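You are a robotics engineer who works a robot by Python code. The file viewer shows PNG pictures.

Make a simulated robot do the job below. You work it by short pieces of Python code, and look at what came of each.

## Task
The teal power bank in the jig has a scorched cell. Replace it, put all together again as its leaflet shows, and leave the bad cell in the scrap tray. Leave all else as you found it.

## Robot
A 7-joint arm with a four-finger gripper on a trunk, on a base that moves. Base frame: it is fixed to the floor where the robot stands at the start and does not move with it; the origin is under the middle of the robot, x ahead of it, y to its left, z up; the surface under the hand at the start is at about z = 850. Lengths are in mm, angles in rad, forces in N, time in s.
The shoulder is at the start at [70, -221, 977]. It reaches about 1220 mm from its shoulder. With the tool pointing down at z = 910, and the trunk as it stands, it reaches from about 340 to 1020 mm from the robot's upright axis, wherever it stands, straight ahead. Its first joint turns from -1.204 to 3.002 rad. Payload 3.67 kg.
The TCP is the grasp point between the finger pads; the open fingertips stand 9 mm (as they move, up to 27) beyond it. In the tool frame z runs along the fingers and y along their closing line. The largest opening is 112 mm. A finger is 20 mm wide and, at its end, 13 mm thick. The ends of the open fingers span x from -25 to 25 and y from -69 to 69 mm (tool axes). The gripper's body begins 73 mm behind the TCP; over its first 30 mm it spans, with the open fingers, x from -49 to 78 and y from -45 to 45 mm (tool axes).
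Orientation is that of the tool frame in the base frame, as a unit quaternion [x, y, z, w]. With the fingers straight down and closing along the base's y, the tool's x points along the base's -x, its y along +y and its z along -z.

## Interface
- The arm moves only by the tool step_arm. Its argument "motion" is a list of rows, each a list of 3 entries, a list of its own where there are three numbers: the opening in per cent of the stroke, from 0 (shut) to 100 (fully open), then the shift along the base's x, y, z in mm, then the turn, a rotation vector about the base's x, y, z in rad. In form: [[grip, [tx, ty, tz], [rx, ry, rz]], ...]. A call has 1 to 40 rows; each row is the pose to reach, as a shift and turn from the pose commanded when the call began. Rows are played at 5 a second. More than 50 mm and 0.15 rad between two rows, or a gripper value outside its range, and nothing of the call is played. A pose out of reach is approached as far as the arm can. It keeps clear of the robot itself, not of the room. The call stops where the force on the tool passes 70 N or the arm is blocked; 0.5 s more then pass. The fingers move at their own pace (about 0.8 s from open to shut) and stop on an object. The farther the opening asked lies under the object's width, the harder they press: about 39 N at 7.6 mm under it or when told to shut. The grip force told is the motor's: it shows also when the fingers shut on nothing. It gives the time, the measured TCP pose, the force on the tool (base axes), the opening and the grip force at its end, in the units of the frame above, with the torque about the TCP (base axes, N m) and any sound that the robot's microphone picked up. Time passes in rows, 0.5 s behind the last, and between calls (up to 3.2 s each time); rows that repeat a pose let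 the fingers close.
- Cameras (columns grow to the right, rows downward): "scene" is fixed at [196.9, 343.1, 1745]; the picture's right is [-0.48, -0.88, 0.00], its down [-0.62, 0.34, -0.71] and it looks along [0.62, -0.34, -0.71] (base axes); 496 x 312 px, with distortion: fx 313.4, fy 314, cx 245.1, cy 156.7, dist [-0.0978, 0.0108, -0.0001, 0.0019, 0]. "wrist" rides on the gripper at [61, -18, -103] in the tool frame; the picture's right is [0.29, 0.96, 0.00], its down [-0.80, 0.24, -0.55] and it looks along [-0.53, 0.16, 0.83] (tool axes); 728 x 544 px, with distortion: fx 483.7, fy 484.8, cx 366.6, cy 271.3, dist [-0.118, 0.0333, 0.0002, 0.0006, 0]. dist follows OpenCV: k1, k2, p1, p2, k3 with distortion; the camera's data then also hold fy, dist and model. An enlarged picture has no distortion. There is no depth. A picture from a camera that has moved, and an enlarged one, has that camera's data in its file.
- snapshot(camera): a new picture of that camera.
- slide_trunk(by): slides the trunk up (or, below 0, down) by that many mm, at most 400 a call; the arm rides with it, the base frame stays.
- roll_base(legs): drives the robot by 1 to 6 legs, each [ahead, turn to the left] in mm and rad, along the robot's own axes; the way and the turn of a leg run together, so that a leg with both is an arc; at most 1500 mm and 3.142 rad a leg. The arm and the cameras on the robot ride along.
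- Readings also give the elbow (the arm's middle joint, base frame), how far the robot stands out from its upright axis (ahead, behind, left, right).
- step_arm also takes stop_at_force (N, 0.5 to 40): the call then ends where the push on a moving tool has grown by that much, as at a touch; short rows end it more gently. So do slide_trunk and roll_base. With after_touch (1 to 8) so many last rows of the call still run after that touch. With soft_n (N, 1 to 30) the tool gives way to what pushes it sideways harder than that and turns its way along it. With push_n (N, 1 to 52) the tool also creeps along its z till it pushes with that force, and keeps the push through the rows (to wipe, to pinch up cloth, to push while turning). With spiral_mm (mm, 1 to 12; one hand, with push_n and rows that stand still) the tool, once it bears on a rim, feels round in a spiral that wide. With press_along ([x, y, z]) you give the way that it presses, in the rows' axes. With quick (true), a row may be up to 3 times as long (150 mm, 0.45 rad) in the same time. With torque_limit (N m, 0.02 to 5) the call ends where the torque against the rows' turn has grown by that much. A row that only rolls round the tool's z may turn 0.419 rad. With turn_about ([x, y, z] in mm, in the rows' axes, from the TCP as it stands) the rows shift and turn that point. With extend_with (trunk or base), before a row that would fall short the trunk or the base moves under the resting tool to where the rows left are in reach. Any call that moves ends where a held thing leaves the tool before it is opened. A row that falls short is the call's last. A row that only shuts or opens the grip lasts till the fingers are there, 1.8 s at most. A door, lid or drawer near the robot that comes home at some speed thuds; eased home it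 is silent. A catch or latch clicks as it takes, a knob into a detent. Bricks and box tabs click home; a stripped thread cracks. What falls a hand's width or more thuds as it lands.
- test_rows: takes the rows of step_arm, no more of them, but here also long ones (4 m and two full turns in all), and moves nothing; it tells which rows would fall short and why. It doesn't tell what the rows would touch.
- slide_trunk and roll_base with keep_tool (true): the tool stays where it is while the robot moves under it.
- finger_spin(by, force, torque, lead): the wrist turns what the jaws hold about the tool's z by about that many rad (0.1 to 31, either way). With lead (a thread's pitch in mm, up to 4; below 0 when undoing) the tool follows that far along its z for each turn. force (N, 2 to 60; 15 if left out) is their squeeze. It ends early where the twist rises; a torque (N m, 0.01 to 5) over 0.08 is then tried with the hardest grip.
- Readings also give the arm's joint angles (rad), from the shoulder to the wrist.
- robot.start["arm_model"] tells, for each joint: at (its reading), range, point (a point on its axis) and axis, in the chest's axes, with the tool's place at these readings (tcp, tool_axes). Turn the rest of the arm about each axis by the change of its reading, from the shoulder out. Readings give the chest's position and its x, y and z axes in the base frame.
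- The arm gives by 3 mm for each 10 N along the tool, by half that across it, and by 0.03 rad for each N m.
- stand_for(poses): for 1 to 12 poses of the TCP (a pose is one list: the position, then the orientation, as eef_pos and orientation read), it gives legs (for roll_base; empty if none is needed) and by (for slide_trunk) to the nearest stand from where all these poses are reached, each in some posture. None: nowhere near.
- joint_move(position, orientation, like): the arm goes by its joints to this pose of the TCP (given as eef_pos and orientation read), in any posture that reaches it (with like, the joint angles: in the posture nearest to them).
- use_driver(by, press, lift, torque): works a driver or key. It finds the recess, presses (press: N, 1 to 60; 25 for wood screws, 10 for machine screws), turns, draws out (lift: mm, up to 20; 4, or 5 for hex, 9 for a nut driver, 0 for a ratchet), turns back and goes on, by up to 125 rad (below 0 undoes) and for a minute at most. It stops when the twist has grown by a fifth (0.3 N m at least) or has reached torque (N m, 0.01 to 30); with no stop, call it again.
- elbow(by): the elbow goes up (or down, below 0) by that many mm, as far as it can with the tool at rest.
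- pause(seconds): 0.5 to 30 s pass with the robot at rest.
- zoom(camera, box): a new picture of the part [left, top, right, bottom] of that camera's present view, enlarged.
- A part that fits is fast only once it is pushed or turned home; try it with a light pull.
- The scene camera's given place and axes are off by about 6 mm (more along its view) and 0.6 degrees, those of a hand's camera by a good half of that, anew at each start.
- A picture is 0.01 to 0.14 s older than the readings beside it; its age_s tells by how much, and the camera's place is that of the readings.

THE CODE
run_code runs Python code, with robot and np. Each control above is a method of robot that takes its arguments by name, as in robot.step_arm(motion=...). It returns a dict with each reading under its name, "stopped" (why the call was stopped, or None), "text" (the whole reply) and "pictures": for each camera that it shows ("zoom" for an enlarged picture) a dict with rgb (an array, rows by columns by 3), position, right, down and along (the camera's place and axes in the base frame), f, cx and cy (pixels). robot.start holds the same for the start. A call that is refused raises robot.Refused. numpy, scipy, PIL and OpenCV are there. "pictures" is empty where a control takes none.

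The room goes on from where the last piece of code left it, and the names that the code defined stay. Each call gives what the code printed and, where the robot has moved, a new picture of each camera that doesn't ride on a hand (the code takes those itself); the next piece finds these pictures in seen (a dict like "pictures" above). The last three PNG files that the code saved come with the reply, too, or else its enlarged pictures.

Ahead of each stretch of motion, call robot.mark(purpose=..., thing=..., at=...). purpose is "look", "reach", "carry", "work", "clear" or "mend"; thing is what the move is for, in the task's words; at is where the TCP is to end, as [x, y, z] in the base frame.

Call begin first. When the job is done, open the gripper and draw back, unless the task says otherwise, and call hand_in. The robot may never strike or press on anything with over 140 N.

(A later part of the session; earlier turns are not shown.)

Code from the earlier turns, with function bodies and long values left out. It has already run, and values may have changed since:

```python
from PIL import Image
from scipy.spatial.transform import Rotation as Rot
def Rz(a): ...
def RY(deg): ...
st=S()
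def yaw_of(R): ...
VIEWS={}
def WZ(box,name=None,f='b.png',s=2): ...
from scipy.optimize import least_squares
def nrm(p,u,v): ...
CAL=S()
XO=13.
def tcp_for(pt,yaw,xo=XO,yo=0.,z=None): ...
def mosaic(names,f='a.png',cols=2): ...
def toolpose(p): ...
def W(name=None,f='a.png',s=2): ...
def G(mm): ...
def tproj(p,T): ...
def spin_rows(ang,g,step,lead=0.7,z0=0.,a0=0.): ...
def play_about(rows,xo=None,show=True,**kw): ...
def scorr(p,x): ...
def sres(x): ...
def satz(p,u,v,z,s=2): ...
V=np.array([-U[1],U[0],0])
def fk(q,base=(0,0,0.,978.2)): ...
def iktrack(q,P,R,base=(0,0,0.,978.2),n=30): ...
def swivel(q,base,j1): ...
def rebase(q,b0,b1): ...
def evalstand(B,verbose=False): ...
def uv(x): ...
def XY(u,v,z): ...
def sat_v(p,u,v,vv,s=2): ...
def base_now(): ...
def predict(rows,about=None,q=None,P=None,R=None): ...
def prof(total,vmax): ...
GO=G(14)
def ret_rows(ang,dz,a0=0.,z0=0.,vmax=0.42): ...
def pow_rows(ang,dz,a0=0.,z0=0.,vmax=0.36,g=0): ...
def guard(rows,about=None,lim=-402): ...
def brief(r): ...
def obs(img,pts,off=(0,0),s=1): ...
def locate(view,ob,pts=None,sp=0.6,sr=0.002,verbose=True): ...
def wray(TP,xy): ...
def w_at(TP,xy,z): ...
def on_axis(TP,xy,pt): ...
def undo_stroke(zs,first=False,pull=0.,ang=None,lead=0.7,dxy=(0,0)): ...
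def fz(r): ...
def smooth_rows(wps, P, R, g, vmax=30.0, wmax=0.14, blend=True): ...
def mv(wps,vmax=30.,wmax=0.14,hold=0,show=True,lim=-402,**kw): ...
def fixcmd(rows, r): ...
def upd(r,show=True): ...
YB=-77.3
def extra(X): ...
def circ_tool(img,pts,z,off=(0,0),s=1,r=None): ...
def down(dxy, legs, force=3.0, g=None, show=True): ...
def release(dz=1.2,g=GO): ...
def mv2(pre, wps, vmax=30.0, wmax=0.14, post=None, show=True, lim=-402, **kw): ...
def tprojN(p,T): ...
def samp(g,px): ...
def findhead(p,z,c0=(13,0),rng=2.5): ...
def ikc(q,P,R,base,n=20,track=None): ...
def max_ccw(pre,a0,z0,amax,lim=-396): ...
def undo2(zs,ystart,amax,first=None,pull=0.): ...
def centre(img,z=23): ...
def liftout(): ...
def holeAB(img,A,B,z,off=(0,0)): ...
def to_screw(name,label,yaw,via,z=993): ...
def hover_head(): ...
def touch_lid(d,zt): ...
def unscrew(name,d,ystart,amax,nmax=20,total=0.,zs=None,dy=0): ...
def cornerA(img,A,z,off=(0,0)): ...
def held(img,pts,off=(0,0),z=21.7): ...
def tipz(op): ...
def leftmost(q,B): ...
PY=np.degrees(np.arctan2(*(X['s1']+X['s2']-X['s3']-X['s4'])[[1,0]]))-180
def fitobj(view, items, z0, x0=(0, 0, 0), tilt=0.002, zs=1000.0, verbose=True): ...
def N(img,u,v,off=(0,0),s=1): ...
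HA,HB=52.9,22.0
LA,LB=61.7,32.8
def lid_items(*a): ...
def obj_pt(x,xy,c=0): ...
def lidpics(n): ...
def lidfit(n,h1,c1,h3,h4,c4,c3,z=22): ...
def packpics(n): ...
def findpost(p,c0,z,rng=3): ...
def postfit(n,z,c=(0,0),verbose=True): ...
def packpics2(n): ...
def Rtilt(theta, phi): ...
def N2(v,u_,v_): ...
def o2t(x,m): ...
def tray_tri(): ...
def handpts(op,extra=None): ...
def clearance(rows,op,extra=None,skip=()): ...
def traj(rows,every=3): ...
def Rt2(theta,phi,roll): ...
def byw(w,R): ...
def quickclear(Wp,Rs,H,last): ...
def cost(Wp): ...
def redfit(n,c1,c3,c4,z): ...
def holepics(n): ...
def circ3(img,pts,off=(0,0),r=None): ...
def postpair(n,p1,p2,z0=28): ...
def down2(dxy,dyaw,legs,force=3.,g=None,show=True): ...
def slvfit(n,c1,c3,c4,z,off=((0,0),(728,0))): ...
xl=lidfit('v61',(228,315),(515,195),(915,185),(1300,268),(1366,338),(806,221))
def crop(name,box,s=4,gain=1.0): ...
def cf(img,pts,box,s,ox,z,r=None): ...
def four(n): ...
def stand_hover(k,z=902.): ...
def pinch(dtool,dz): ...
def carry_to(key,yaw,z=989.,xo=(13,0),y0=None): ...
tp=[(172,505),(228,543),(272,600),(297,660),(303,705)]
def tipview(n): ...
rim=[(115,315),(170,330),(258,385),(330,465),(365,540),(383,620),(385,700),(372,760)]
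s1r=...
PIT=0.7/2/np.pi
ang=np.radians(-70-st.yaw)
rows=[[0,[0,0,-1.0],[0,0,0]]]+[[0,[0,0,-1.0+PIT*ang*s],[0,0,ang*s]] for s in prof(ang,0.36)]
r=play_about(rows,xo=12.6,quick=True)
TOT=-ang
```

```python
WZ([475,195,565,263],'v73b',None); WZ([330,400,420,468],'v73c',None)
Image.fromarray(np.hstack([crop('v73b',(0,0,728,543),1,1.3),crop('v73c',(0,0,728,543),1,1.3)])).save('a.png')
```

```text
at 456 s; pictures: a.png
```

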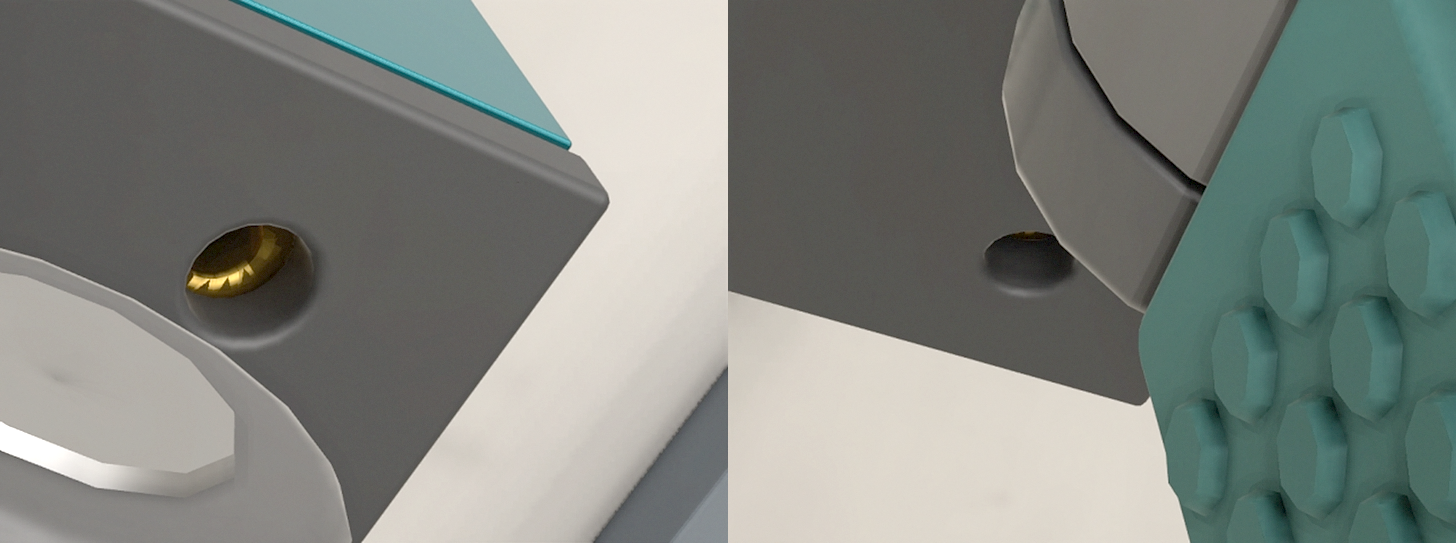

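```python
it=[((HA,HB,0),N('v73b',249,283)),((LA,LB,0),N('v73b',612,200)),((-HA,HB,0),N('v73c',1029,261,(728,0))),((-LA,LB,0),N('v73c',1146,407,(728,0)))]
x=fitobj('v73',it,28,x0=(-40,22,0)); print(o2t(x,(HA,-HB,0)), 'lid z under pads',[o2t(x,m)[2].round(2) for m in ((HA,-HB,0),(HA-38,-HB,0))], st.CP)
```

```text
obj in tool [-42.42  15.13  28.79] turn about tool z 7.40 deg tilt [-0.      0.0012] res [ 0.3 -0.  -0.4 -0.1  1.   0.6 -1.1 -0.4]
[12.87597838  0.12810913 28.72168814] lid z under pads [np.float64(28.72), np.float64(28.77)] [606.58546558 100.26330505 980.19271838]
at 456 s; pictures: none, as the robot has not moved
```

```python
def leave_to(k,z=901.):
    t=stand_hover(k,z); p0=st.CP.copy(); u0,v0=uv(p0)[:2]; ut,vt=uv(t)[:2]
    robot.mark(purpose='reach',thing='screw',at=[t[0],t[1],889])
    pre=[[GO,[0,0,0.8],[0,0,0]],[GO,[0,0,1.5],[0,0,0]],[GO,[0,0,6],[0,0,0]]]
    wps=[(np.r_[p0[:2],p0[2]+14],None,GO),(XY(u0+(ut-u0)*0.6,max(v0+30,12),994),RY(YB),GO),(XY(ut,vt-10,945),None,GO),(t+[0,0,8],None,GO),(t,None,GO)]
    r=mv2(pre,wps,vmax=28); st.yaw=YB
    W('hov',None); WZ([315,95,455,205],'hova','a.png',1)
    zt=toolpose(VIEWS['hov'])[0][2]-867.5
    c,s,px=findhead(VIEWS['hova'],zt); print(c,s,px,zt); return c,zt
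print(uv(st.CP))
TOT2=TOT
c,zt=leave_to('hd')
```

```text
[613.8 -35.5 980.2]
t 459.1 P [559.8 240.  901.4] yaw -77.18 F [0.2, 0.0, -1.0] T [0.04, 0.02, 0.02] op 14.2 gf 0.0 stop: None []
  ev -119 wrist u max 614
[11.815  0.53 ] 0.5066993430000829 [322.39616291 383.0572348 ] 33.651418167950396
at 459 s; pictures: scene, a.png
```

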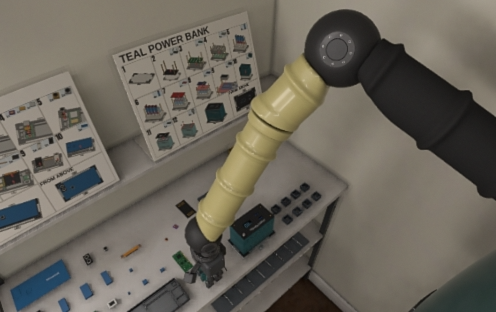

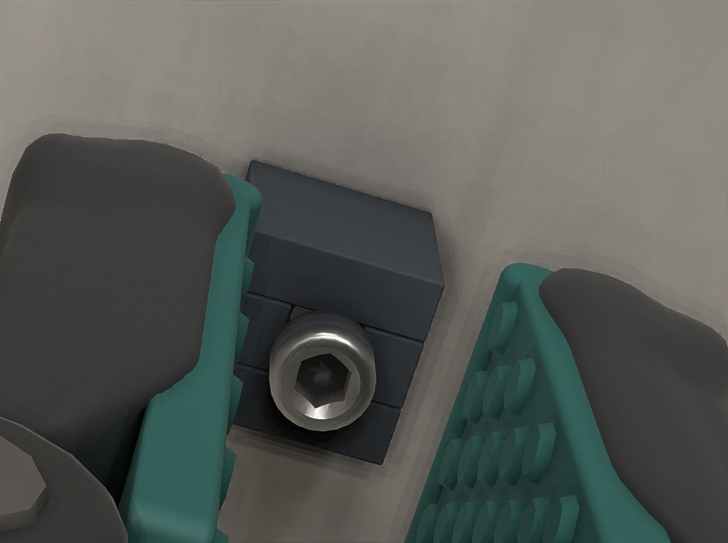

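```python
def take(c,zt):
    d=st.CR@np.r_[(c-[XO,0])*0.8,0]
    r=down(d[:2],[(8,4),(zt-22.4,1.6)],force=2.5,g=GO)
    WZ([315,115,455,225],'ta',None); c2,s,_=findhead(VIEWS['ta'],22.3); print('head',c2,s)
    assert s>0.4 and np.linalg.norm(c2-[XO,0])<1.3
    r=pinch([0,c2[1]*0.7],0.4)
    WZ([345,140,425,200],'tb',None); mosaic(['ta','tb'])
take(c,zt)
```

```text
t 460.4 P [561.4 239.  889.5] yaw -77.18 F [-0.4, -0.3, 0.2] T [0.01, 0.03, -0.01] op 14.2 gf 0.1 stop: None []
head [12.72  0.28] 0.503105157033773
t 461.6 P [561.9 239.7 891.3] yaw -77.18 F [-1.0, -0.5, 3.6] T [-0.01, 0.03, 0.04] op 6.0 gf 38.0 stop: None ['mean force: [-0.93, -0.49, 3.36]']
at 462 s; pictures: scene, a.png
```

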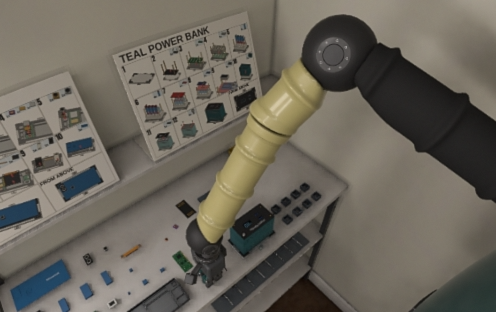

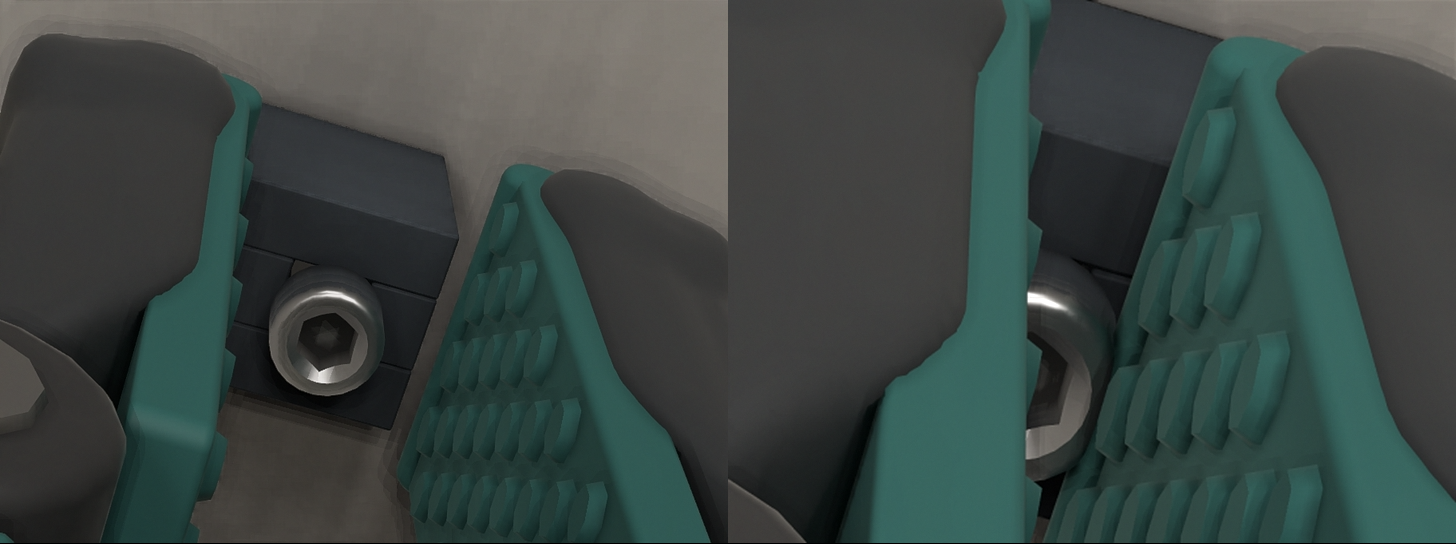

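```python
def carry_rows(key,yaw,z,xo):
    y0=yaw_of(st.CR); p0=st.CP.copy(); s0=p0+st.CR@[xo[0],xo[1],0]; s1=np.r_[CAL.pts[key][:2],z]
    def wp(f,zz,fy):
        yy=y0+(yaw-y0)*fy; s=s0+(s1-s0)*f; return (tcp_for(s,yy,xo[0],xo[1],z=zz),RY(yy),None)
    return [wp(0,p0[2]+14,0),wp(0.05,p0[2]+45,0.1),wp(0.25,988,0.35),wp(0.5,1004,0.6),wp(0.95,1001,0.95),wp(1,z+3,1),wp(1,z,1)]
for yaw in (10,20,30,40,50):
    rows,_=smooth_rows(carry_rows('s3',yaw,988.5,(13,0)),st.CP,st.CR,0,26,0.3); print(yaw,predict(rows)['ev'],predict(rows)['q'].round(2))
```

```text
10 -423.78502625725235 [ 2.02  0.22  0.71  1.92 -1.3  -0.76  1.21]
20 -429.24976232854704 [ 2.    0.23  0.73  1.92 -1.32 -0.78  1.05]
30 -434.1016799316103 [ 1.99  0.24  0.75  1.92 -1.34 -0.8   0.89]
40 -438.54643680002107 [ 1.98  0.25  0.77  1.93 -1.36 -0.81  0.72]
50 -442.69404356141547 [ 1.97  0.26  0.78  1.93 -1.37 -0.83  0.56]
at 462 s; pictures: none, as the robot has not moved
```

```python
print(st.r['joint angles'], np.array(st.r['elbow'])@V)
for yaw in (-77,-60,-45,-30,-15):
    rows,_=smooth_rows(carry_rows('s3',yaw,988.5,(13,0)),st.CP,st.CR,0,26,0.3); p=predict(rows); print(yaw,round(p['ev']),p['q'].round(2))
    B=base_now(); q=p['q']; ql=leftmost(q,B); print('   leftmost',ql.round(2),round(fk(ql,B)[2][3]@V), 'dz elbow',round(fk(ql,B)[2][3][2]-fk(q,B)[2][3][2]))
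    # cycle: go to -110 then see the ccw range
    for y2 in (-100,-120):
        P,R,_,_=fk(q,B); v=R@[13,0,0]; q2=q.copy()
        for a in np.linspace(0,np.radians(y2-yaw),12)[1:]:
            Rn=Rz(a); q2=ikc(q2,P+v-Rn@v,Rn@R,B,n=1)
        print('     at',y2,q2.round(2),round(fk(q2,B)[2][3]@V))
```

```text
[1.995, -0.394, 0.599, 1.695, -0.944, -0.487, 2.833] -115.51535423118241
-77 -336 [ 2.16  0.04  0.49  1.96 -1.03 -0.5   2.57]
   leftmost [ 2.26 -0.17  0.33  1.96 -0.47 -0.33  2.12] -228 dz elbow 32
     at -100 [ 2.22 -0.07  0.4   1.97 -0.79 -0.38  2.8 ] -278
     at -120 [ 2.27 -0.2   0.31  1.98 -0.37 -0.3   2.8 ] -210
-60 -360 [ 2.13  0.09  0.54  1.95 -1.11 -0.56  2.32]
   leftmost [ 2.25 -0.16  0.33  1.95 -0.48 -0.34  1.84] -231 dz elbow 44
     at -100 [ 2.22 -0.07  0.4   1.97 -0.79 -0.38  2.8 ] -277
     at -120 [ 2.27 -0.2   0.31  1.98 -0.37 -0.3   2.8 ] -210
-45 -379 [ 2.11  0.13  0.58  1.94 -1.16 -0.61  2.09]
   leftmost [ 2.25 -0.16  0.33  1.94 -0.48 -0.35  1.57] -231 dz elbow 55
     at -100 [ 2.22 -0.07  0.4   1.97 -0.79 -0.38  2.8 ] -277
     at -120 [ 2.27 -0.2   0.31  1.98 -0.37 -0.3   2.8 ] -210
-30 -394 [ 2.08  0.16  0.62  1.94 -1.21 -0.65  1.86]
   leftmost [ 2.25 -0.17  0.33  1.94 -0.47 -0.35  1.3 ] -228 dz elbow 67
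     at -100 [ 2.22 -0.07  0.4   1.97 -0.78 -0.38  2.8 ] -276
     at -120 [ 2.27 -0.2   0.31  1.98 -0.37 -0.3   2.8 ] -210
-15 -407 [ 2.05  0.19  0.66  1.93 -1.25 -0.7   1.62]
   leftmost [ 2.24 -0.17  0.34  1.93 -0.48 -0.36  1.06] -229 dz elbow 78
     at -100 [ 2.22 -0.07  0.4   1.97 -0.78 -0.38  2.79] -275
     at -120 [ 2.27 -0.2   0.31  1.98 -0.37 -0.3   2.8 ] -210
at 462 s; pictures: none, as the robot has not moved
```

```python
def carry_to(key,yaw,z=988.5,xo=(13,0),quick=False):
    robot.mark(purpose='carry',thing='screw',at=tcp_for(CAL.pts[key],yaw,z=981).tolist())
    pre=[[0,[0,0,zz],[0,0,0]] for zz in (1.5,4,8)]
    kw=dict(quick=True,wmax=0.3) if quick else dict(wmax=0.14)
    r=mv2(pre,carry_rows(key,yaw,z,xo),vmax=28,**kw); st.yaw=yaw; print(r['joint angles']); return r
r=carry_to('s3',-45)
W('v74','b.png'); WZ([345,140,425,200],'v74a',None)
def tipcrop(n):
    Image.fromarray(np.hstack([crop(n,(280,130,420,320),5,1.3),crop(n,(280,300,420,490),5,1.3)])).save('a.png')
tipcrop('v74a')
```

```text
t 465.3 P [ 6.352e+02 -3.000e-01  9.898e+02] yaw -45.03 F [1.2, 0.3, 0.3] T [-0.02, -0.01, -0.01] op 6.0 gf 37.8 stop: None []
  ev -376 wrist u max 619
[2.107, 0.126, 0.576, 1.943, -1.169, -0.604, 2.105]
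at 465 s; pictures: scene, b.png, a.png
```

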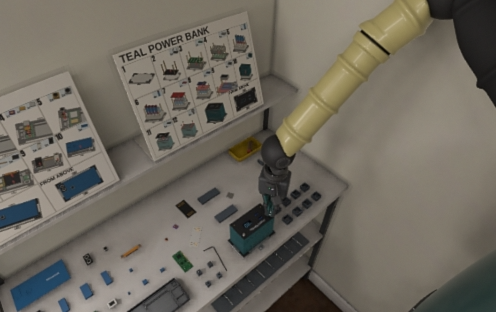

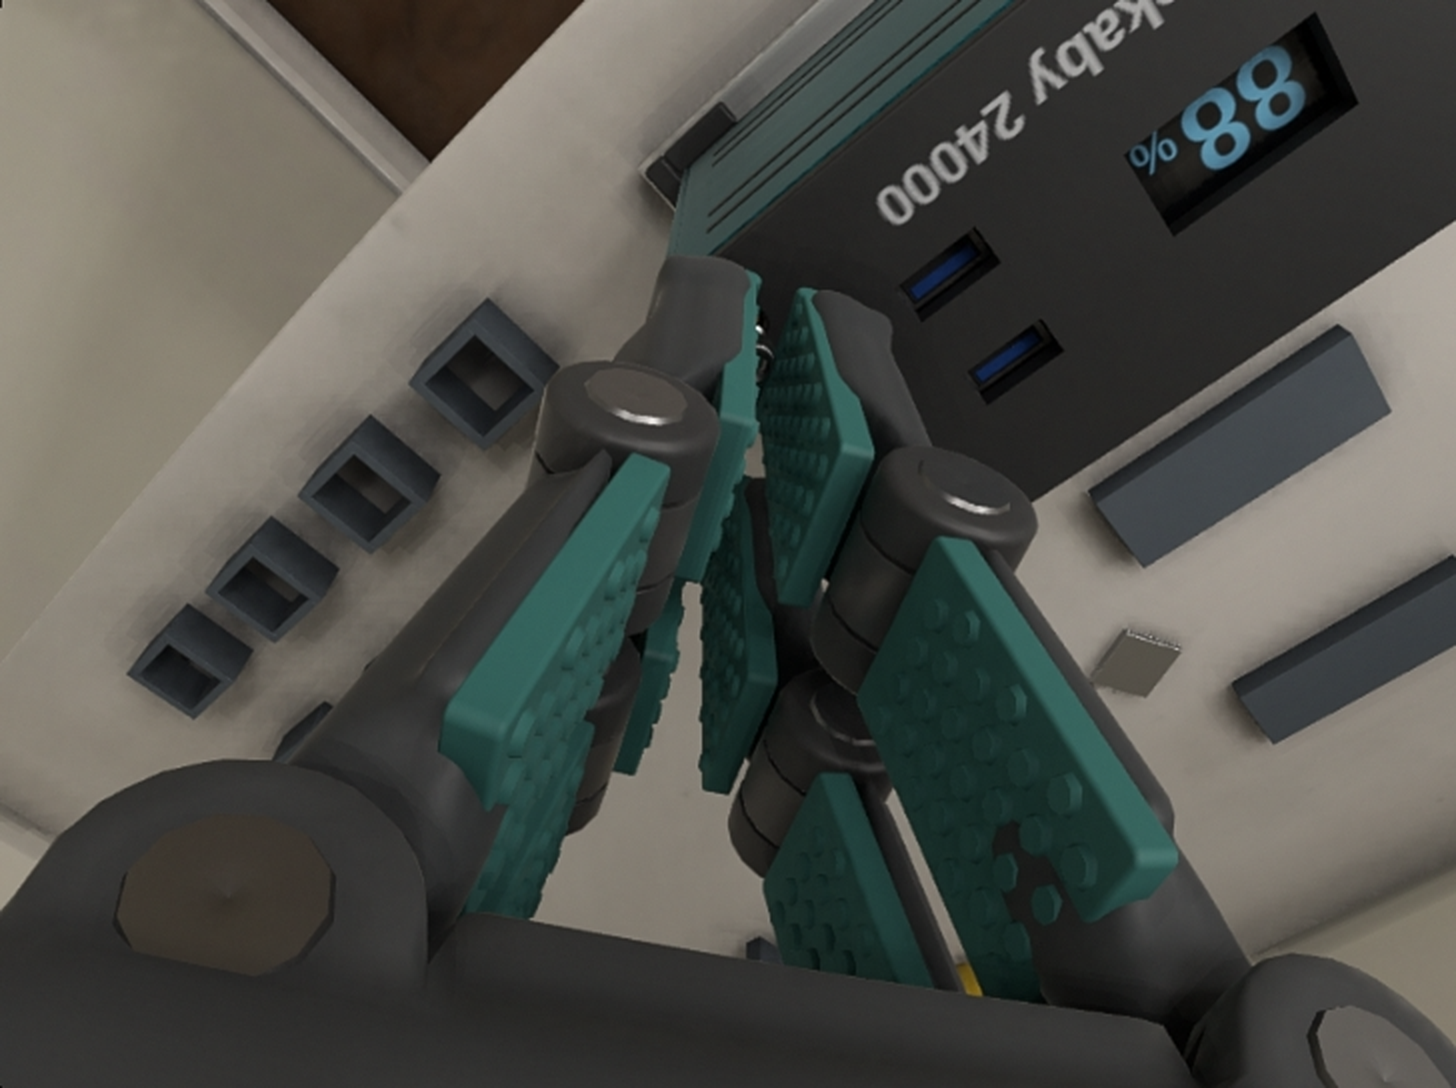

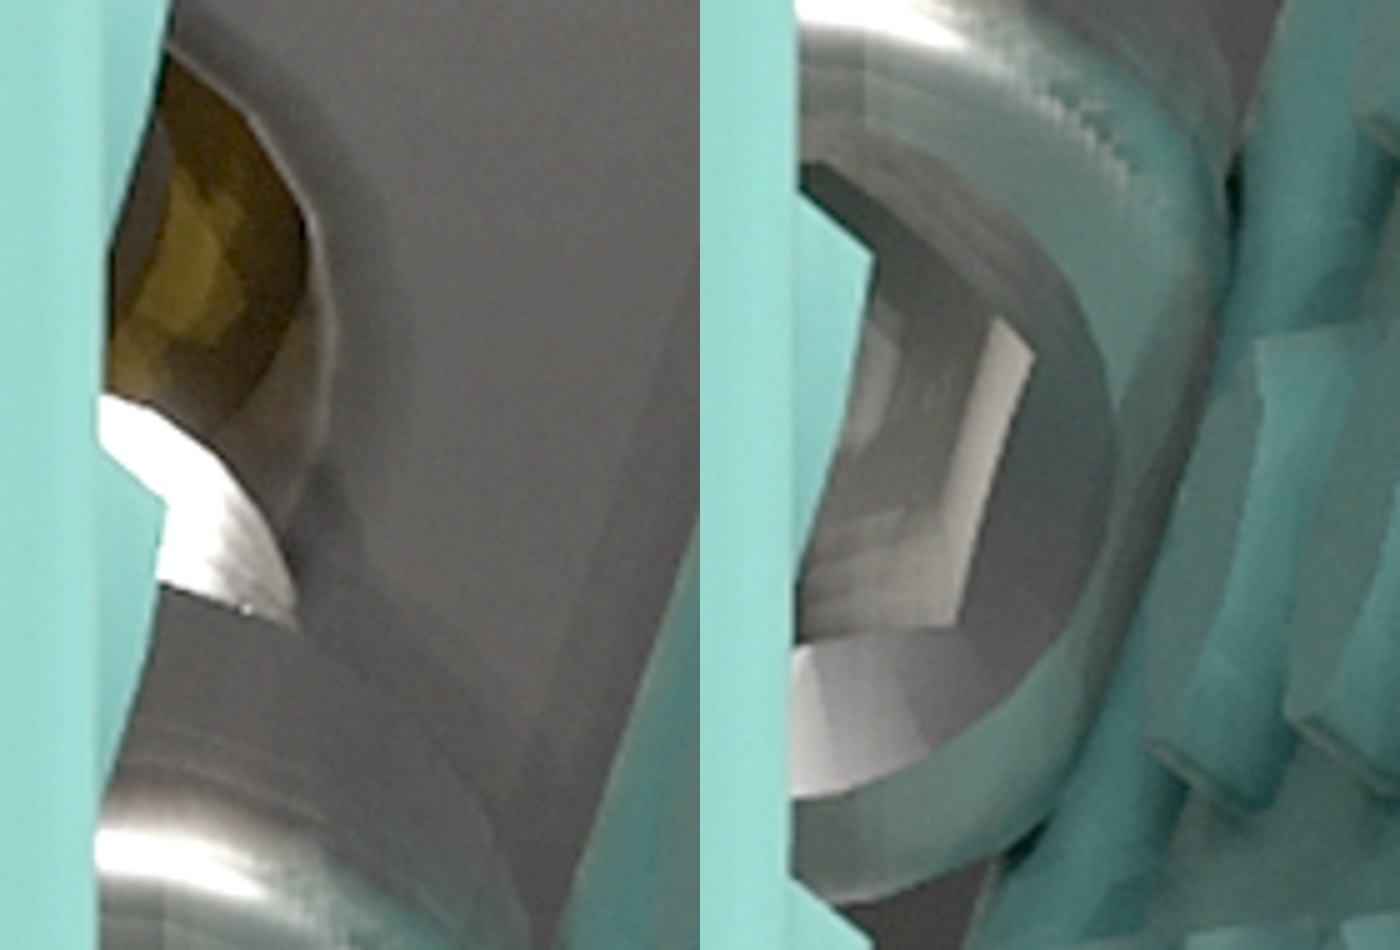

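```python
WC={k:obj_pt(xl,N('v62',*p,(0,0),2)) for k,p in dict(FL=(744,219.5),BL=(852.5,250),BR=(783,447),FR=(682.5,423)).items()}
print({k:v.round(2) for k,v in WC.items()})
it=[((HA,HB,0),N('v70b',471,216)),((HA,-HB,0),nrm(VIEWS['v70a'],*tprojN(VIEWS['v70a'],np.array([13.03,0.24,37.0]))))]
x70=fitobj('v70',it,37,x0=(60,30,np.radians(225)),zs=0.3)
print([obj_pt(x70,N('v70c',*p),-0.3).round(2) for p in ((51,213),(167,463),(662,190))])
WZ([550,0,700,125],'v74b','b.png',1)
```

```text
{'FL': array([32.79, -7.19,  0.  ]), 'BL': array([33.06,  7.26,  0.  ]), 'BR': array([3.48, 7.5 , 0.  ]), 'FR': array([ 3.07, -7.24,  0.  ])}
obj in tool [66.   22.14 37.01] turn about tool z 225.08 deg tilt [-0.0012 -0.0029] res [-0. -0.  0.  0.]
[array([32.9 ,  7.47, -0.3 ]), array([32.88, -7.53, -0.3 ]), array([ 2.87, -7.47, -0.3 ])]
at 465 s; pictures: b.png
```

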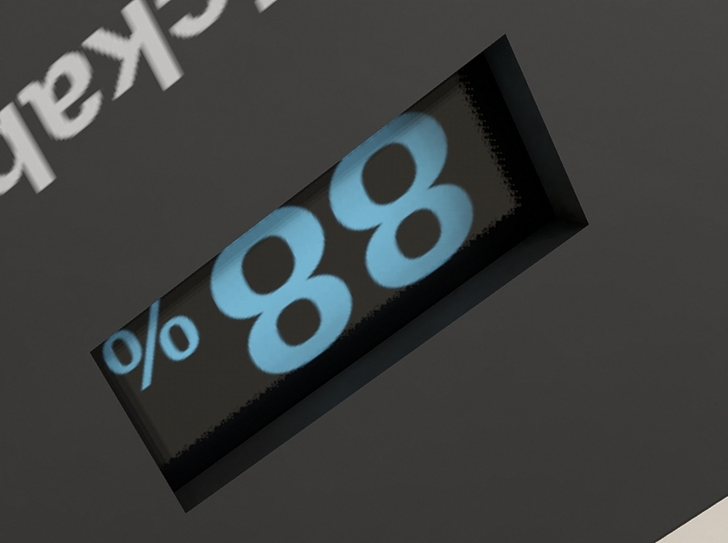

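```python
WM=dict(FL=(32.9,-7.5,0),BL=(32.9,7.5,0),BR=(2.9,7.5,0),FR=(2.9,-7.5,0))
HM=dict(s1=(HA,HB),s2=(HA,-HB),s3=(-HA,-HB),s4=(-HA,HB))
def lidfit2(view,items,rims,z0,key):
    # items: (model pt, normalized xy); rims: (hole key, image name, list of px)
    Rt=toolpose(VIEWS[view])[1]; g=Rt.T@[0,0,-1]; t0=np.array([-g[1],g[0]])
    th=np.radians(yaw_of(Rt)-PY); c0=np.array([13,0])-Rz(th)[:2,:2]@np.array(HM[key])
    def f(x):
        R=Rot.from_rotvec([x[4],x[5],0]).as_matrix()@Rz(x[3]); e=[]
        for m,xy in items:
            c=CAL.R.T@(R@np.array(m,float)+x[:3]-CAL.t); e+=list((c[:2]/c[2]-xy)/0.0006)
        for k,img,pts in rims:
            for p in pts: e.append((np.linalg.norm(obj_pt(x,nrm(VIEWS[img],*p),0.3)[:2]-HM[k])-2.47)/0.06)
        return np.r_[e,(x[4:]-t0)/0.002,(x[2]-z0)/1.5]
    s=least_squares(f,np.r_[c0,z0,th,t0],x_scale=[1,1,1,.01,.01,.01])
    hp=o2t(s.x,np.r_[HM[key],0]); print('hole in tool',hp.round(2),'turn vs nominal %.2f'%np.degrees(s.x[3]-th),'res',s.fun.round(1)); return s.x,hp
def uncrop(pts,box,s,ox=0): return [((u-ox+.5)/s-.5+box[0],(v+.5)/s-.5+box[1]) for u,v in pts]
rim=uncrop([(170,48),(240,105),(312,215),(330,330),(322,440),(290,520)],(280,130),5)
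it=[(WM['FL'],N('v74b',506,34)),(WM['BL'],N('v74b',589,224)),(WM['BR'],N('v74b',186,513)),(WM['FR'],N('v74b',90,351))]
x,hp=lidfit2('v74',it,[('s3','v74a',rim)],37,'s3')
hd=[(810,112),(920,145),(1010,212),(1080,300),(1112,400),(1113,490),(1097,570),(1060,645),(995,715),(900,772),(800,798)]
print('head',cf('v74a',hd,(280,300),5,700,21.7)[0].round(2))
print('tip',cf('v74a',[(105,394),(150,405),(215,452),(262,520),(288,580)],(280,130),5,0,33.0,r=2.0))
print('tip prev',cf('v70a',tp,(280,130),5,0,33.0,r=2.0))
print(st.CP)
```

```text
hole in tool [13.73 -0.54 36.17] turn vs nominal 0.46 res [-0.1 -1.   0.6  0.4 -0.5  0.4 -0.7  0.7 -0.1 -0.1  0.  -0.7  0.   0.3
  0.4 -0.3 -0.6]
head [13.22 -0.1   2.28]
tip (array([12.95619614, -0.15540667,  1.99996612]), array([-0.03,  0.02,  0.02, -0.01, -0.01, -0.  ]))
tip prev (array([12.41560696,  0.04318135,  1.99997063]), array([-0.02,  0.01,  0.01,  0.01, -0.02, -0.  ]))
[ 6.34951451e+02 -1.62680242e-01  9.88500000e+02]
at 465 s; pictures: none, as the robot has not moved
```

```python
print('bore',cf('v74a',[(160,115),(168,160),(165,205),(148,262),(120,325)],(280,130),5,0,39.9,r=1.8))
d=st.CR@np.array([0.55,-0.36,0])
r=down(d[:2],[(1.8,0.6)],force=2.5)
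W('v75',None); WZ([345,140,425,200],'v75a',None); WZ([550,0,700,125],'v75b',None)
def tipview2(n):
    b=crop(n+'b',(0,0,728,544),1,1.2); Image.fromarray(np.hstack([crop(n+'a',(280,130,420,320),5,1.3),np.pad(b,((0,950-b.shape[0]),(0,0),(0,0)))])).save('a.png')
tipview2('v75')
```

```text
bore (array([13.54456685, -0.89043604,  1.80001664]), array([ 0.  ,  0.01, -0.  , -0.02,  0.02,  0.  ]))
t 466.0 P [ 6.350e+02 -6.000e-01  9.868e+02] yaw -45.18 F [-0.6, 0.1, -0.9] T [-0.01, 0.02, -0.01] op 6.0 gf 37.9 stop: None []
at 466 s; pictures: scene, a.png
```

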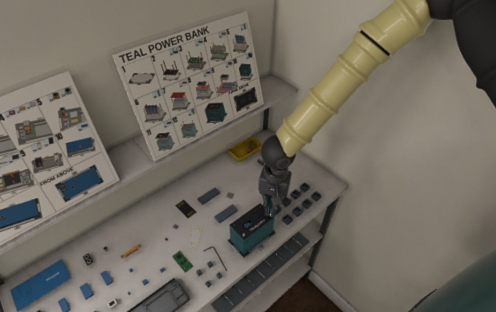

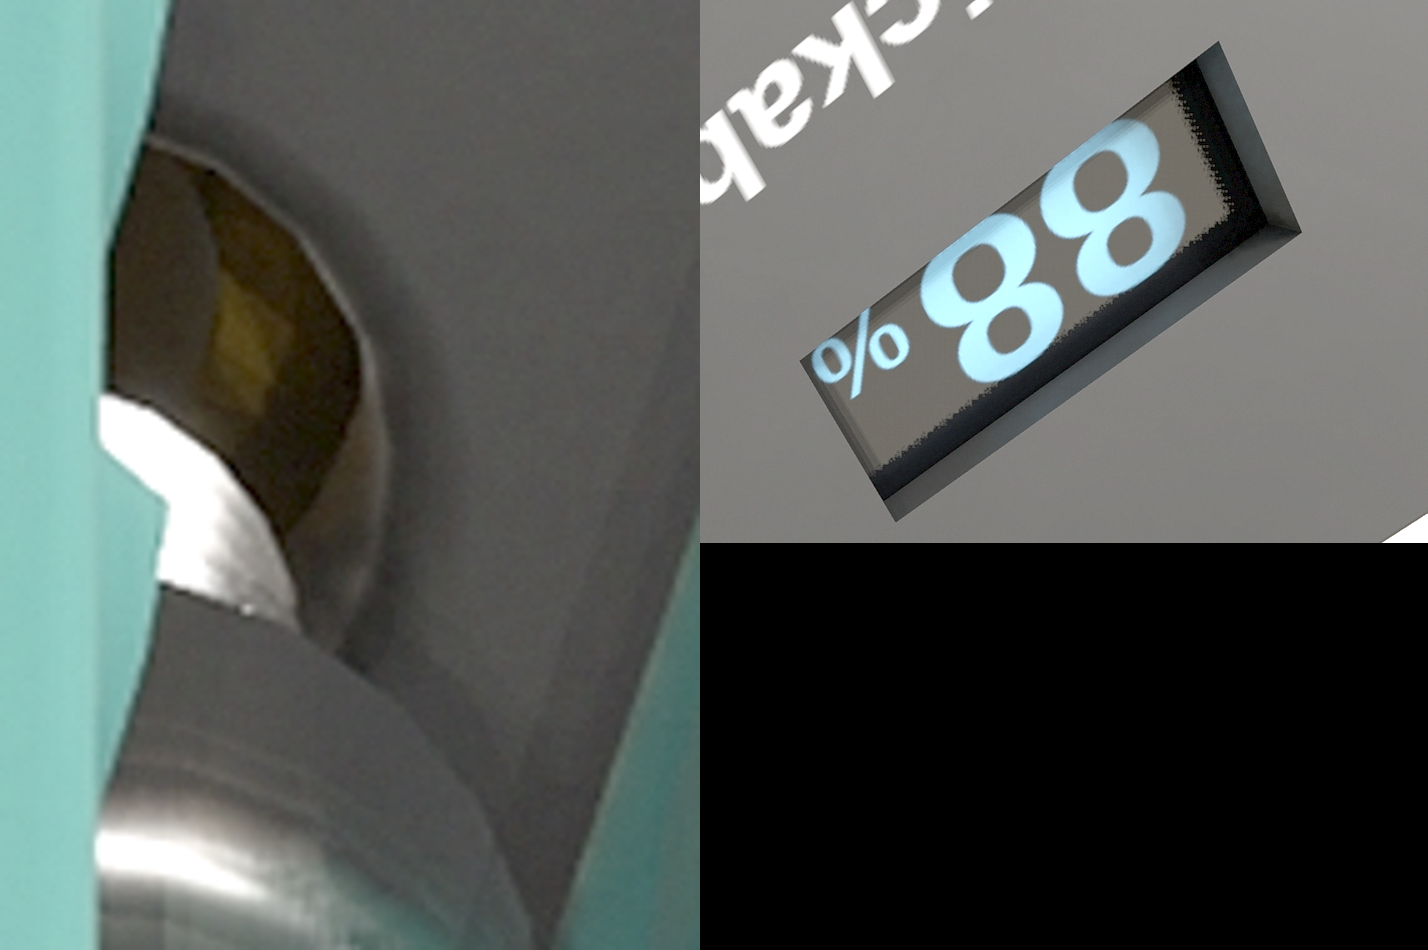

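```python
rim=uncrop([(150,137),(220,163),(300,228),(365,338),(386,440),(383,520),(368,590),(340,650)],(280,130),5)
it=[(WM[k],N('v75b',*p,(700,0))) for k,p in dict(FL=(1219,41),BL=(1302,232),BR=(895,522),FR=(800,360)).items()]
x,hp=lidfit2('v75',it,[('s3','v75a',rim)],34.4,'s3')
print('bore',cf('v75a',[(170,160),(200,200),(216,260),(212,320),(195,375)],(280,130),5,0,hp[2]+3.7,r=1.8))
```

```text
hole in tool [13.49 -0.15 34.84] turn vs nominal 0.53 res [-0.1 -0.9  0.5  0.4  0.2  0.7 -1.1  0.5 -0.5  0.2  0.2 -0.2 -0.5 -0.4
  0.1  0.4  0.5 -0.2  0.3]
bore (array([13.3280373 , -0.54442551,  1.79995067]), array([-0.04,  0.02,  0.03,  0.  , -0.02, -0.  ]))
at 466 s; pictures: none, as the robot has not moved
```

```python
d=st.CR@np.array([0.28,-0.2,0])
r=down(d[:2],[(1.0,0.4),(8,0.8)],force=3.0)
W('v76',None); WZ([345,140,425,200],'v76a',None); WZ([550,0,700,125],'v76b',None); tipview2('v76'); print(st.CP)
```

```text
t 468.2 P [634.5  -1.1 982.2] yaw -45.18 F [0.8, -0.9, -3.2] T [-0.02, -0.03, -0.02] op 6.0 gf 38.1 stop: stopped in row 9: the force on the tool changed by as much as was asked; the commanded pose now lies on the row's line, as far along as the tool got []
  went down 4.47
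[6.33968572e+02 2.82385886e-02 9.82229112e+02]
at 468 s; pictures: scene, a.png
```

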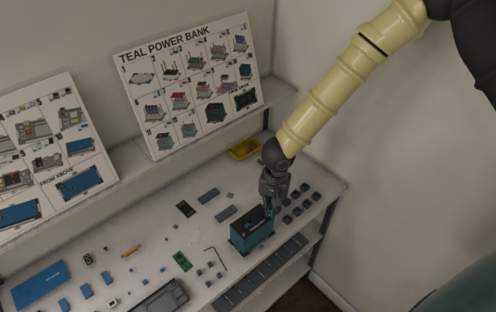

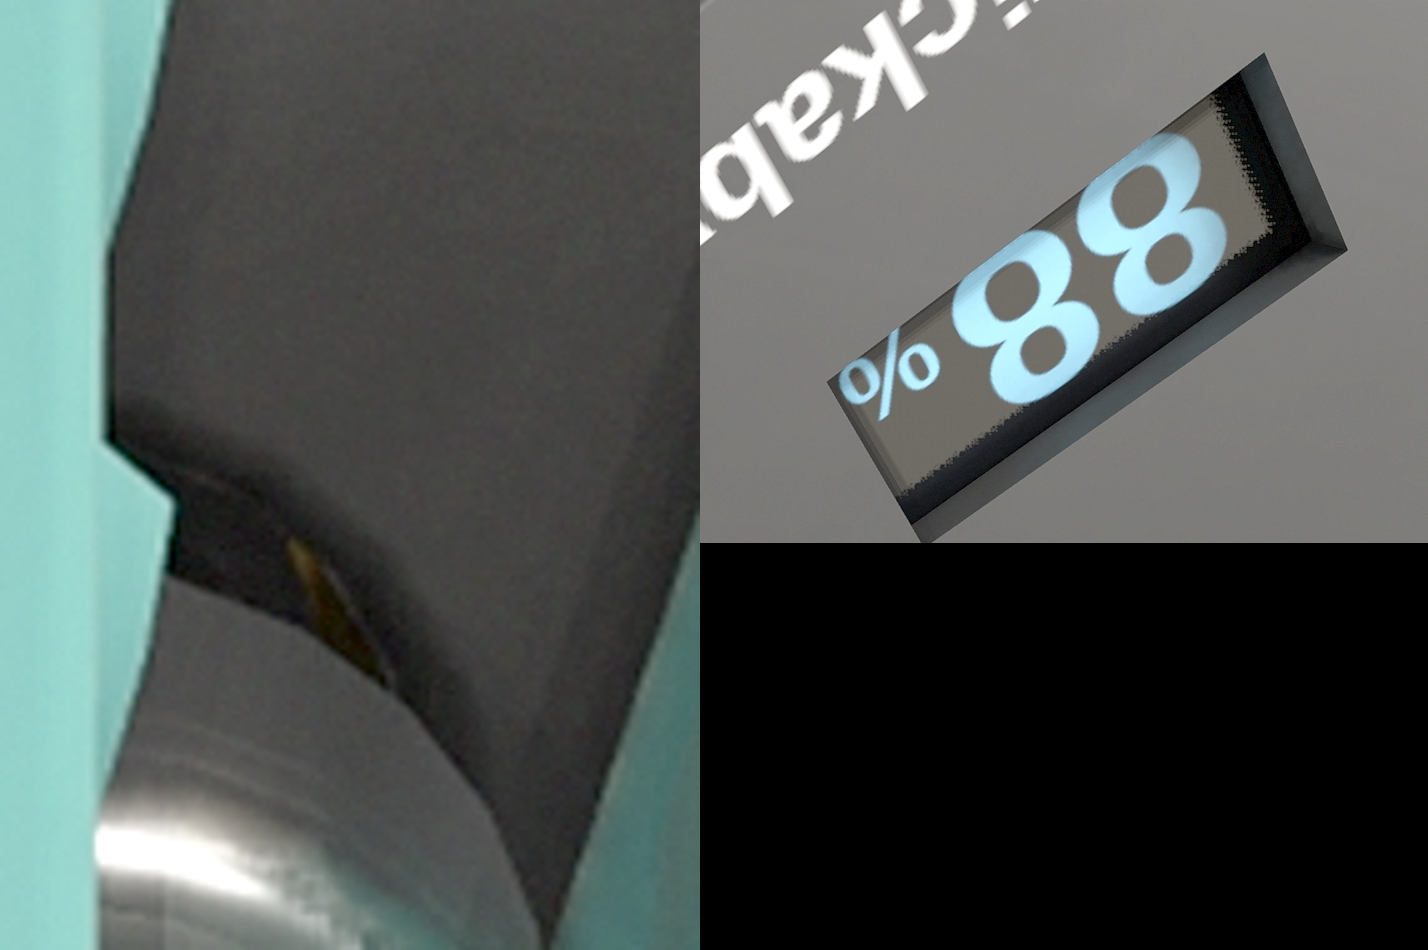

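```python
it=[(WM[k],N('v76b',*p,(700,0))) for k,p in dict(FL=(1265,53),BL=(1348,250),FR=(827,382)).items()]
x,hp=lidfit2('v76',it,[('s3','v76a',uncrop([(180,470),(250,495),(320,565),(385,670)],(280,130),5))],29.2,'s3')
st.L=hp[2]+0.3*3.2; st.xo=13.1
robot.mark(purpose='work',thing='screw',at=tcp_for(CAL.pts['s3'],-105,z=979).tolist())
def first_turn(yend,dz=-1.0):
    global TOT
    ang=np.radians(yend-st.yaw)
    rows=[[0,[0,0,dz],[0,0,0]]]+[[0,[0,0,dz+PIT*ang*s],[0,0,ang*s]] for s in prof(ang,0.36)]
    guard(rows,st.CR@[st.xo,0,0])
    r=play_about(rows,xo=st.xo,quick=True); st.yaw=yend; TOT=-ang; st.L+=rows[-1][1][2]; print(r['joint angles'],int(np.array(r['elbow'])@V),'L',st.L); return r
r=first_turn(-112)
W('v77','b.png',1); print(max_ccw([],0,0,3.0))
```

```text
hole in tool [13.25 -0.06 29.52] turn vs nominal 0.61 res [-0.1 -0.8  0.5  0.9 -1.  -0.1 -0.3  0.7 -0.3 -0.5  0.3 -0.2  0.2]
t 469.9 P [620.4  -3.8 981.9] yaw -112.02 F [-1.1, -0.4, 0.8] T [0.01, 0.01, 0.02] op 6.0 gf 37.5 stop: None []
[2.25, -0.176, 0.325, 1.977, -0.494, -0.3, 2.772] -222 L 29.352111260021733
2.400000000000001
at 470 s; pictures: scene, b.png
```

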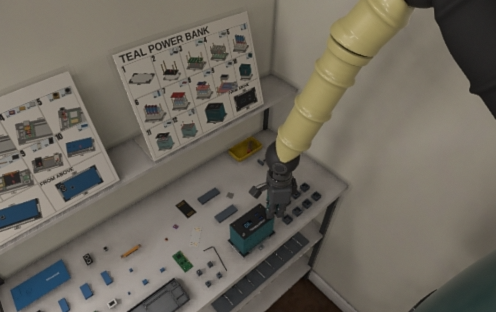

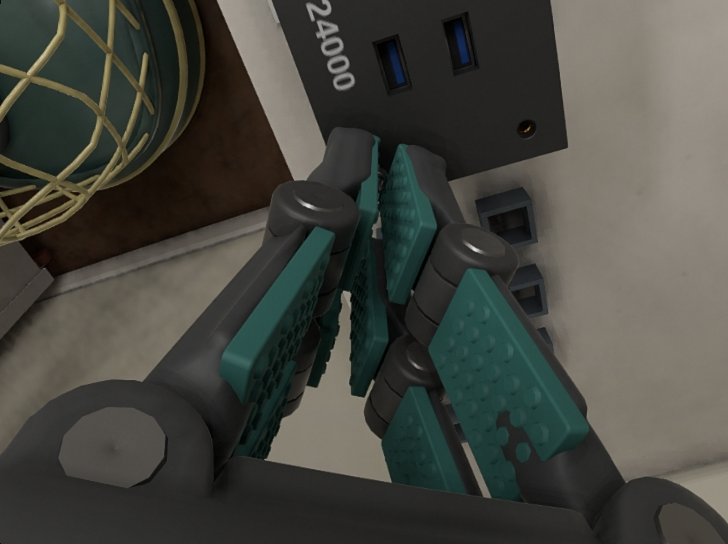

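```python
def tight(amax,Lmin=27.4,yend=None,G0=3.2,tl=None,vmax=0.36,ang=None,dxy=(0,0),show=True):
    global TOT
    gh=max(0,G0-PIT*TOT); L=max(26.1+gh,Lmin); dz=L-st.L
    a=max_ccw([],0,0,amax) if ang is None else ang
    b=a if yend is None else a+np.radians(st.yaw-yend)
    rows=[[GO,[0,0,max(dz,0)],[0,0,0]]]*1+[[GO,[dxy[0]*s,dxy[1]*s,max(dz,0)+min(dz,0)*s],[0,0,a*s]] for s in prof(a,0.42)]
    rows=[rows[0]]+rows
    rows+=[[0,[dxy[0],dxy[1],dz],[0,0,a]]]*2+[[0,[dxy[0],dxy[1],dz-PIT*b*s],[0,0,a-b*s]] for s in prof(b,vmax)]
    guard(rows,st.CR@[st.xo,0,0])
    r=play_about(rows,xo=st.xo,quick=True,show=False); st.yaw+=np.degrees(a-b); st.L+=rows[-1][1][2]; TOT+=b
    if show: print('a %.1f b %.1f tot %.1f L %.1f'%(a,b,TOT,st.L),end=' '); brief(r)
    return r
def okr(r): return not r['stopped'] and np.hypot(*r['contact_force'][:2])<8 and 5<r['opening']<8 and abs(r['ft_torque'][2])<0.12
for i in range(3):
    r=tight(2.6)
    if not okr(r): print('CHECK'); break
print(r['joint angles'])
W('v78',None); WZ([345,140,425,200],'v78a',None); WZ([490,100,580,168],'v78b',None); mosaic(['v78a','v78b'])
```

```text
a 2.4 b 2.4 tot 3.6 L 28.9 t 474.5 z 980.8 F [1.0, -2.9, 1.0] T [-0.02, -0.04, -0.07] op 6.0 ev -215 [] None
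a 2.5 b 2.5 tot 6.1 L 28.6 t 479.4 z 980.5 F [-0.1, 0.1, 3.0] T [0.02, -0.01, 0.02] op 6.0 ev -220 [] None
a 2.5 b 2.5 tot 8.6 L 28.3 t 484.2 z 979.7 F [-1.0, -2.6, 2.2] T [-0.04, -0.02, 0.02] op 6.7 ev -220 [] None
[2.248, -0.183, 0.321, 1.976, -0.49, -0.302, 2.773]
at 484 s; pictures: scene, a.png
```

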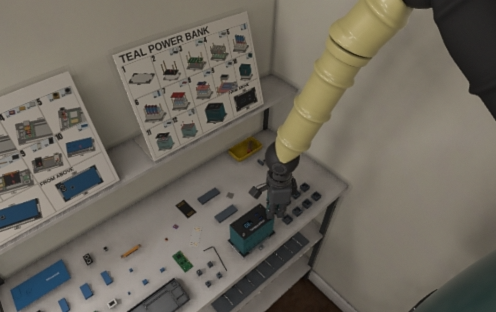

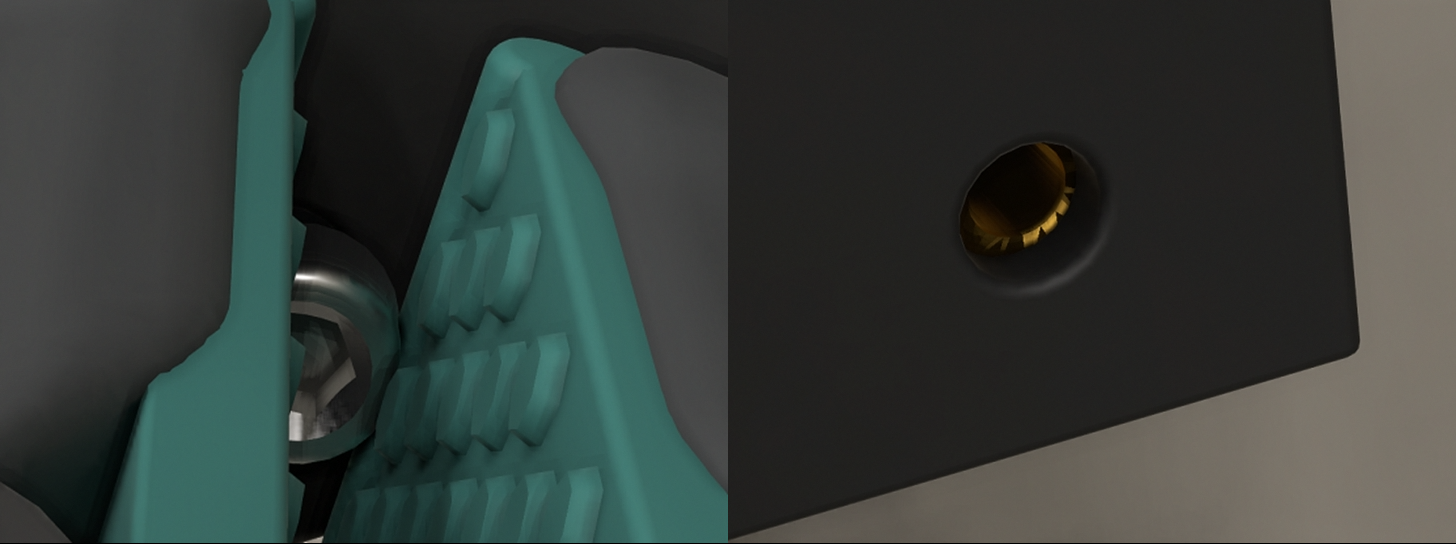

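```python
print([obj_pt(xl,N('v62b',*p,(0,544))).round(2) for p in ((314,642),(378,657),(511,576),(575,591),(537,693),(474,679))])
WZ([360,0,500,105],'v78c',None)
Image.fromarray(np.hstack([crop('v78a',(270,280,410,470),5,1.3),np.pad(crop('v78c',(0,0,728,543),1,1.3),((0,407),(0,0),(0,0)))[:,:728]])).save('a.png'); print(VIEWS['v78c']['rgb'].shape)
```

```text
[array([-33.36, -12.39,   0.  ]), array([-33.39,  -5.29,   0.  ]), array([-19.01,   5.57,  -0.  ]), array([-18.94,  12.57,  -0.  ]), array([-33.31,  12.74,   0.  ]), array([-33.38,   5.53,   0.  ])]
(543, 728, 3)
at 484 s; pictures: a.png
```

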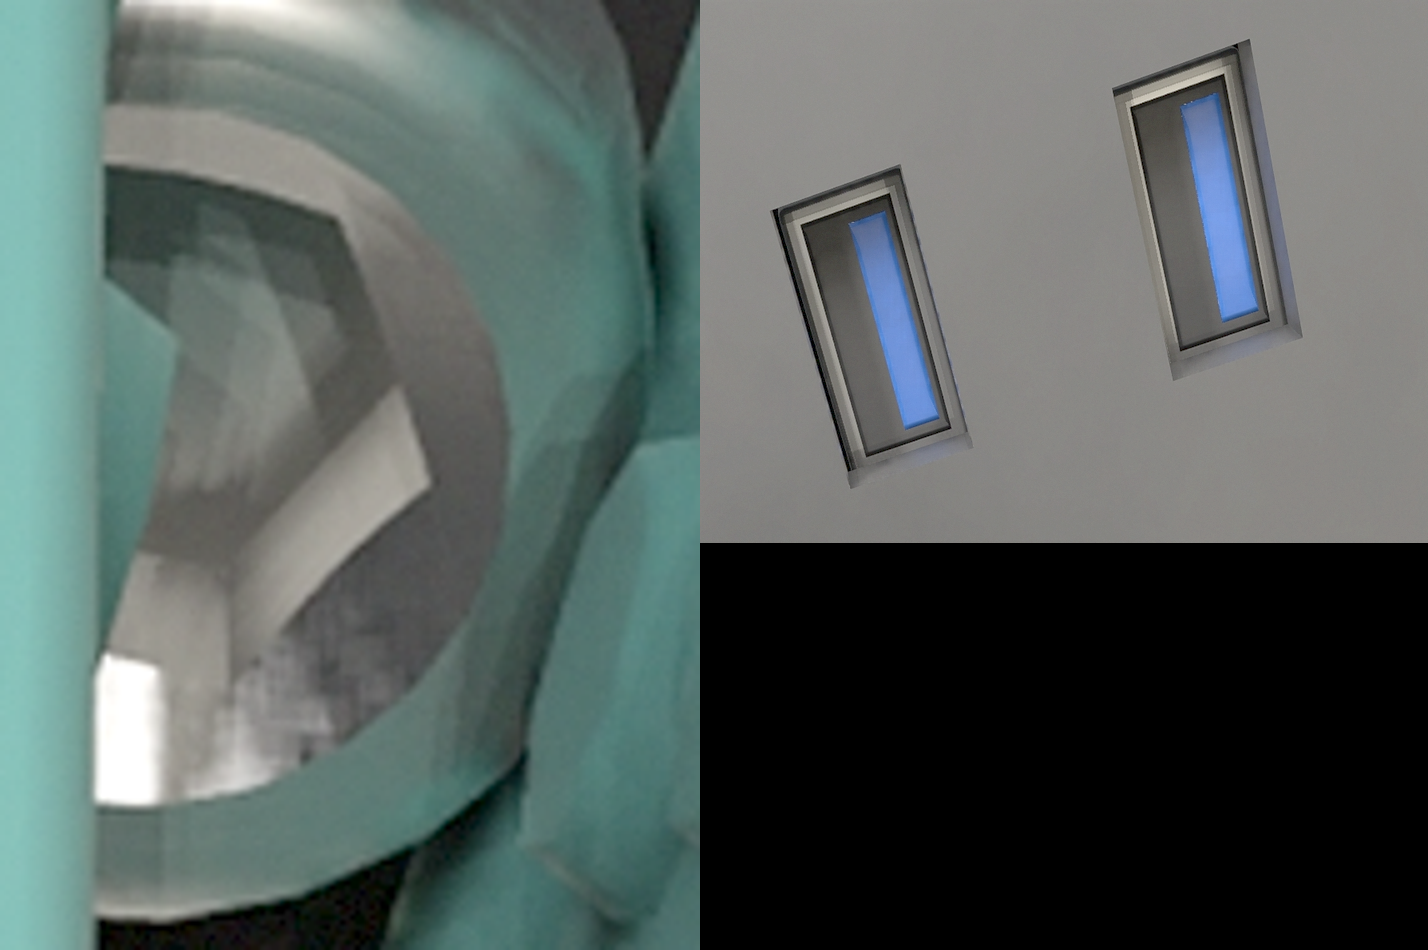

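```python
SM={'f1':(-19,-12.55,0),'f2':(-19,-5.45,0),'f3':(-33.4,-5.45,0),'f4':(-33.4,-12.55,0),'b1':(-19,5.45,0),'b2':(-19,12.55,0),'b3':(-33.4,12.55,0),'b4':(-33.4,5.45,0)}
it=[(SM[k],N('v78c',*p,(700,0))) for k,p in dict(f1=(771,210),f2=(900,164),f3=(973,447),f4=(850,489),b1=(1113,88),b2=(1250,38),b3=(1303,337),b4=(1173,381)).items()]
it+=[((-HA,HB,0.3),N('v78b',1032,213,(728,0))),((-LA,LB,0),N('v78b',1361,353,(728,0)))]
x,hp=lidfit2('v78',it,[],28.9,'s3')
hd=[(110,108),(200,106),(300,138),(400,205),(470,295),(505,390),(508,490),(480,600),(420,680),(340,748),(240,792),(130,806)]
for z in (21,22,23): 
    c=cf('v78a',hd,(270,280),5,0,z)[0]; print(z,c.round(2),'in lid',(Rz(-x[3])@(np.r_[c[:2],z]-x[:3]))[:2].round(2)-HM['s3'])
```

```text
hole in tool [14.11 -0.88 28.11] turn vs nominal 0.60 res [-1.7  0.5  1.4 -0.4  0.7 -0.3 -1.3 -0.5 -0.9  0.7  1.6  0.9  0.9  0.2
 -0.7  0.  -0.4 -1.   0.2 -0.3 -0.3 -0.3 -0.5]
21 [14.2  -0.15  2.27] in lid [-0.34  0.65]
22 [ 1.38e+01 -1.00e-02  2.29e+00] in lid [-0.74  0.55]
23 [13.41  0.13  2.31] in lid [-1.15  0.44]
at 484 s; pictures: none, as the robot has not moved
```

```python
Image.fromarray(crop('v78b',(210,110,410,320),4,1.3)).save('a.png')
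```

```text
at 484 s; pictures: a.png
```

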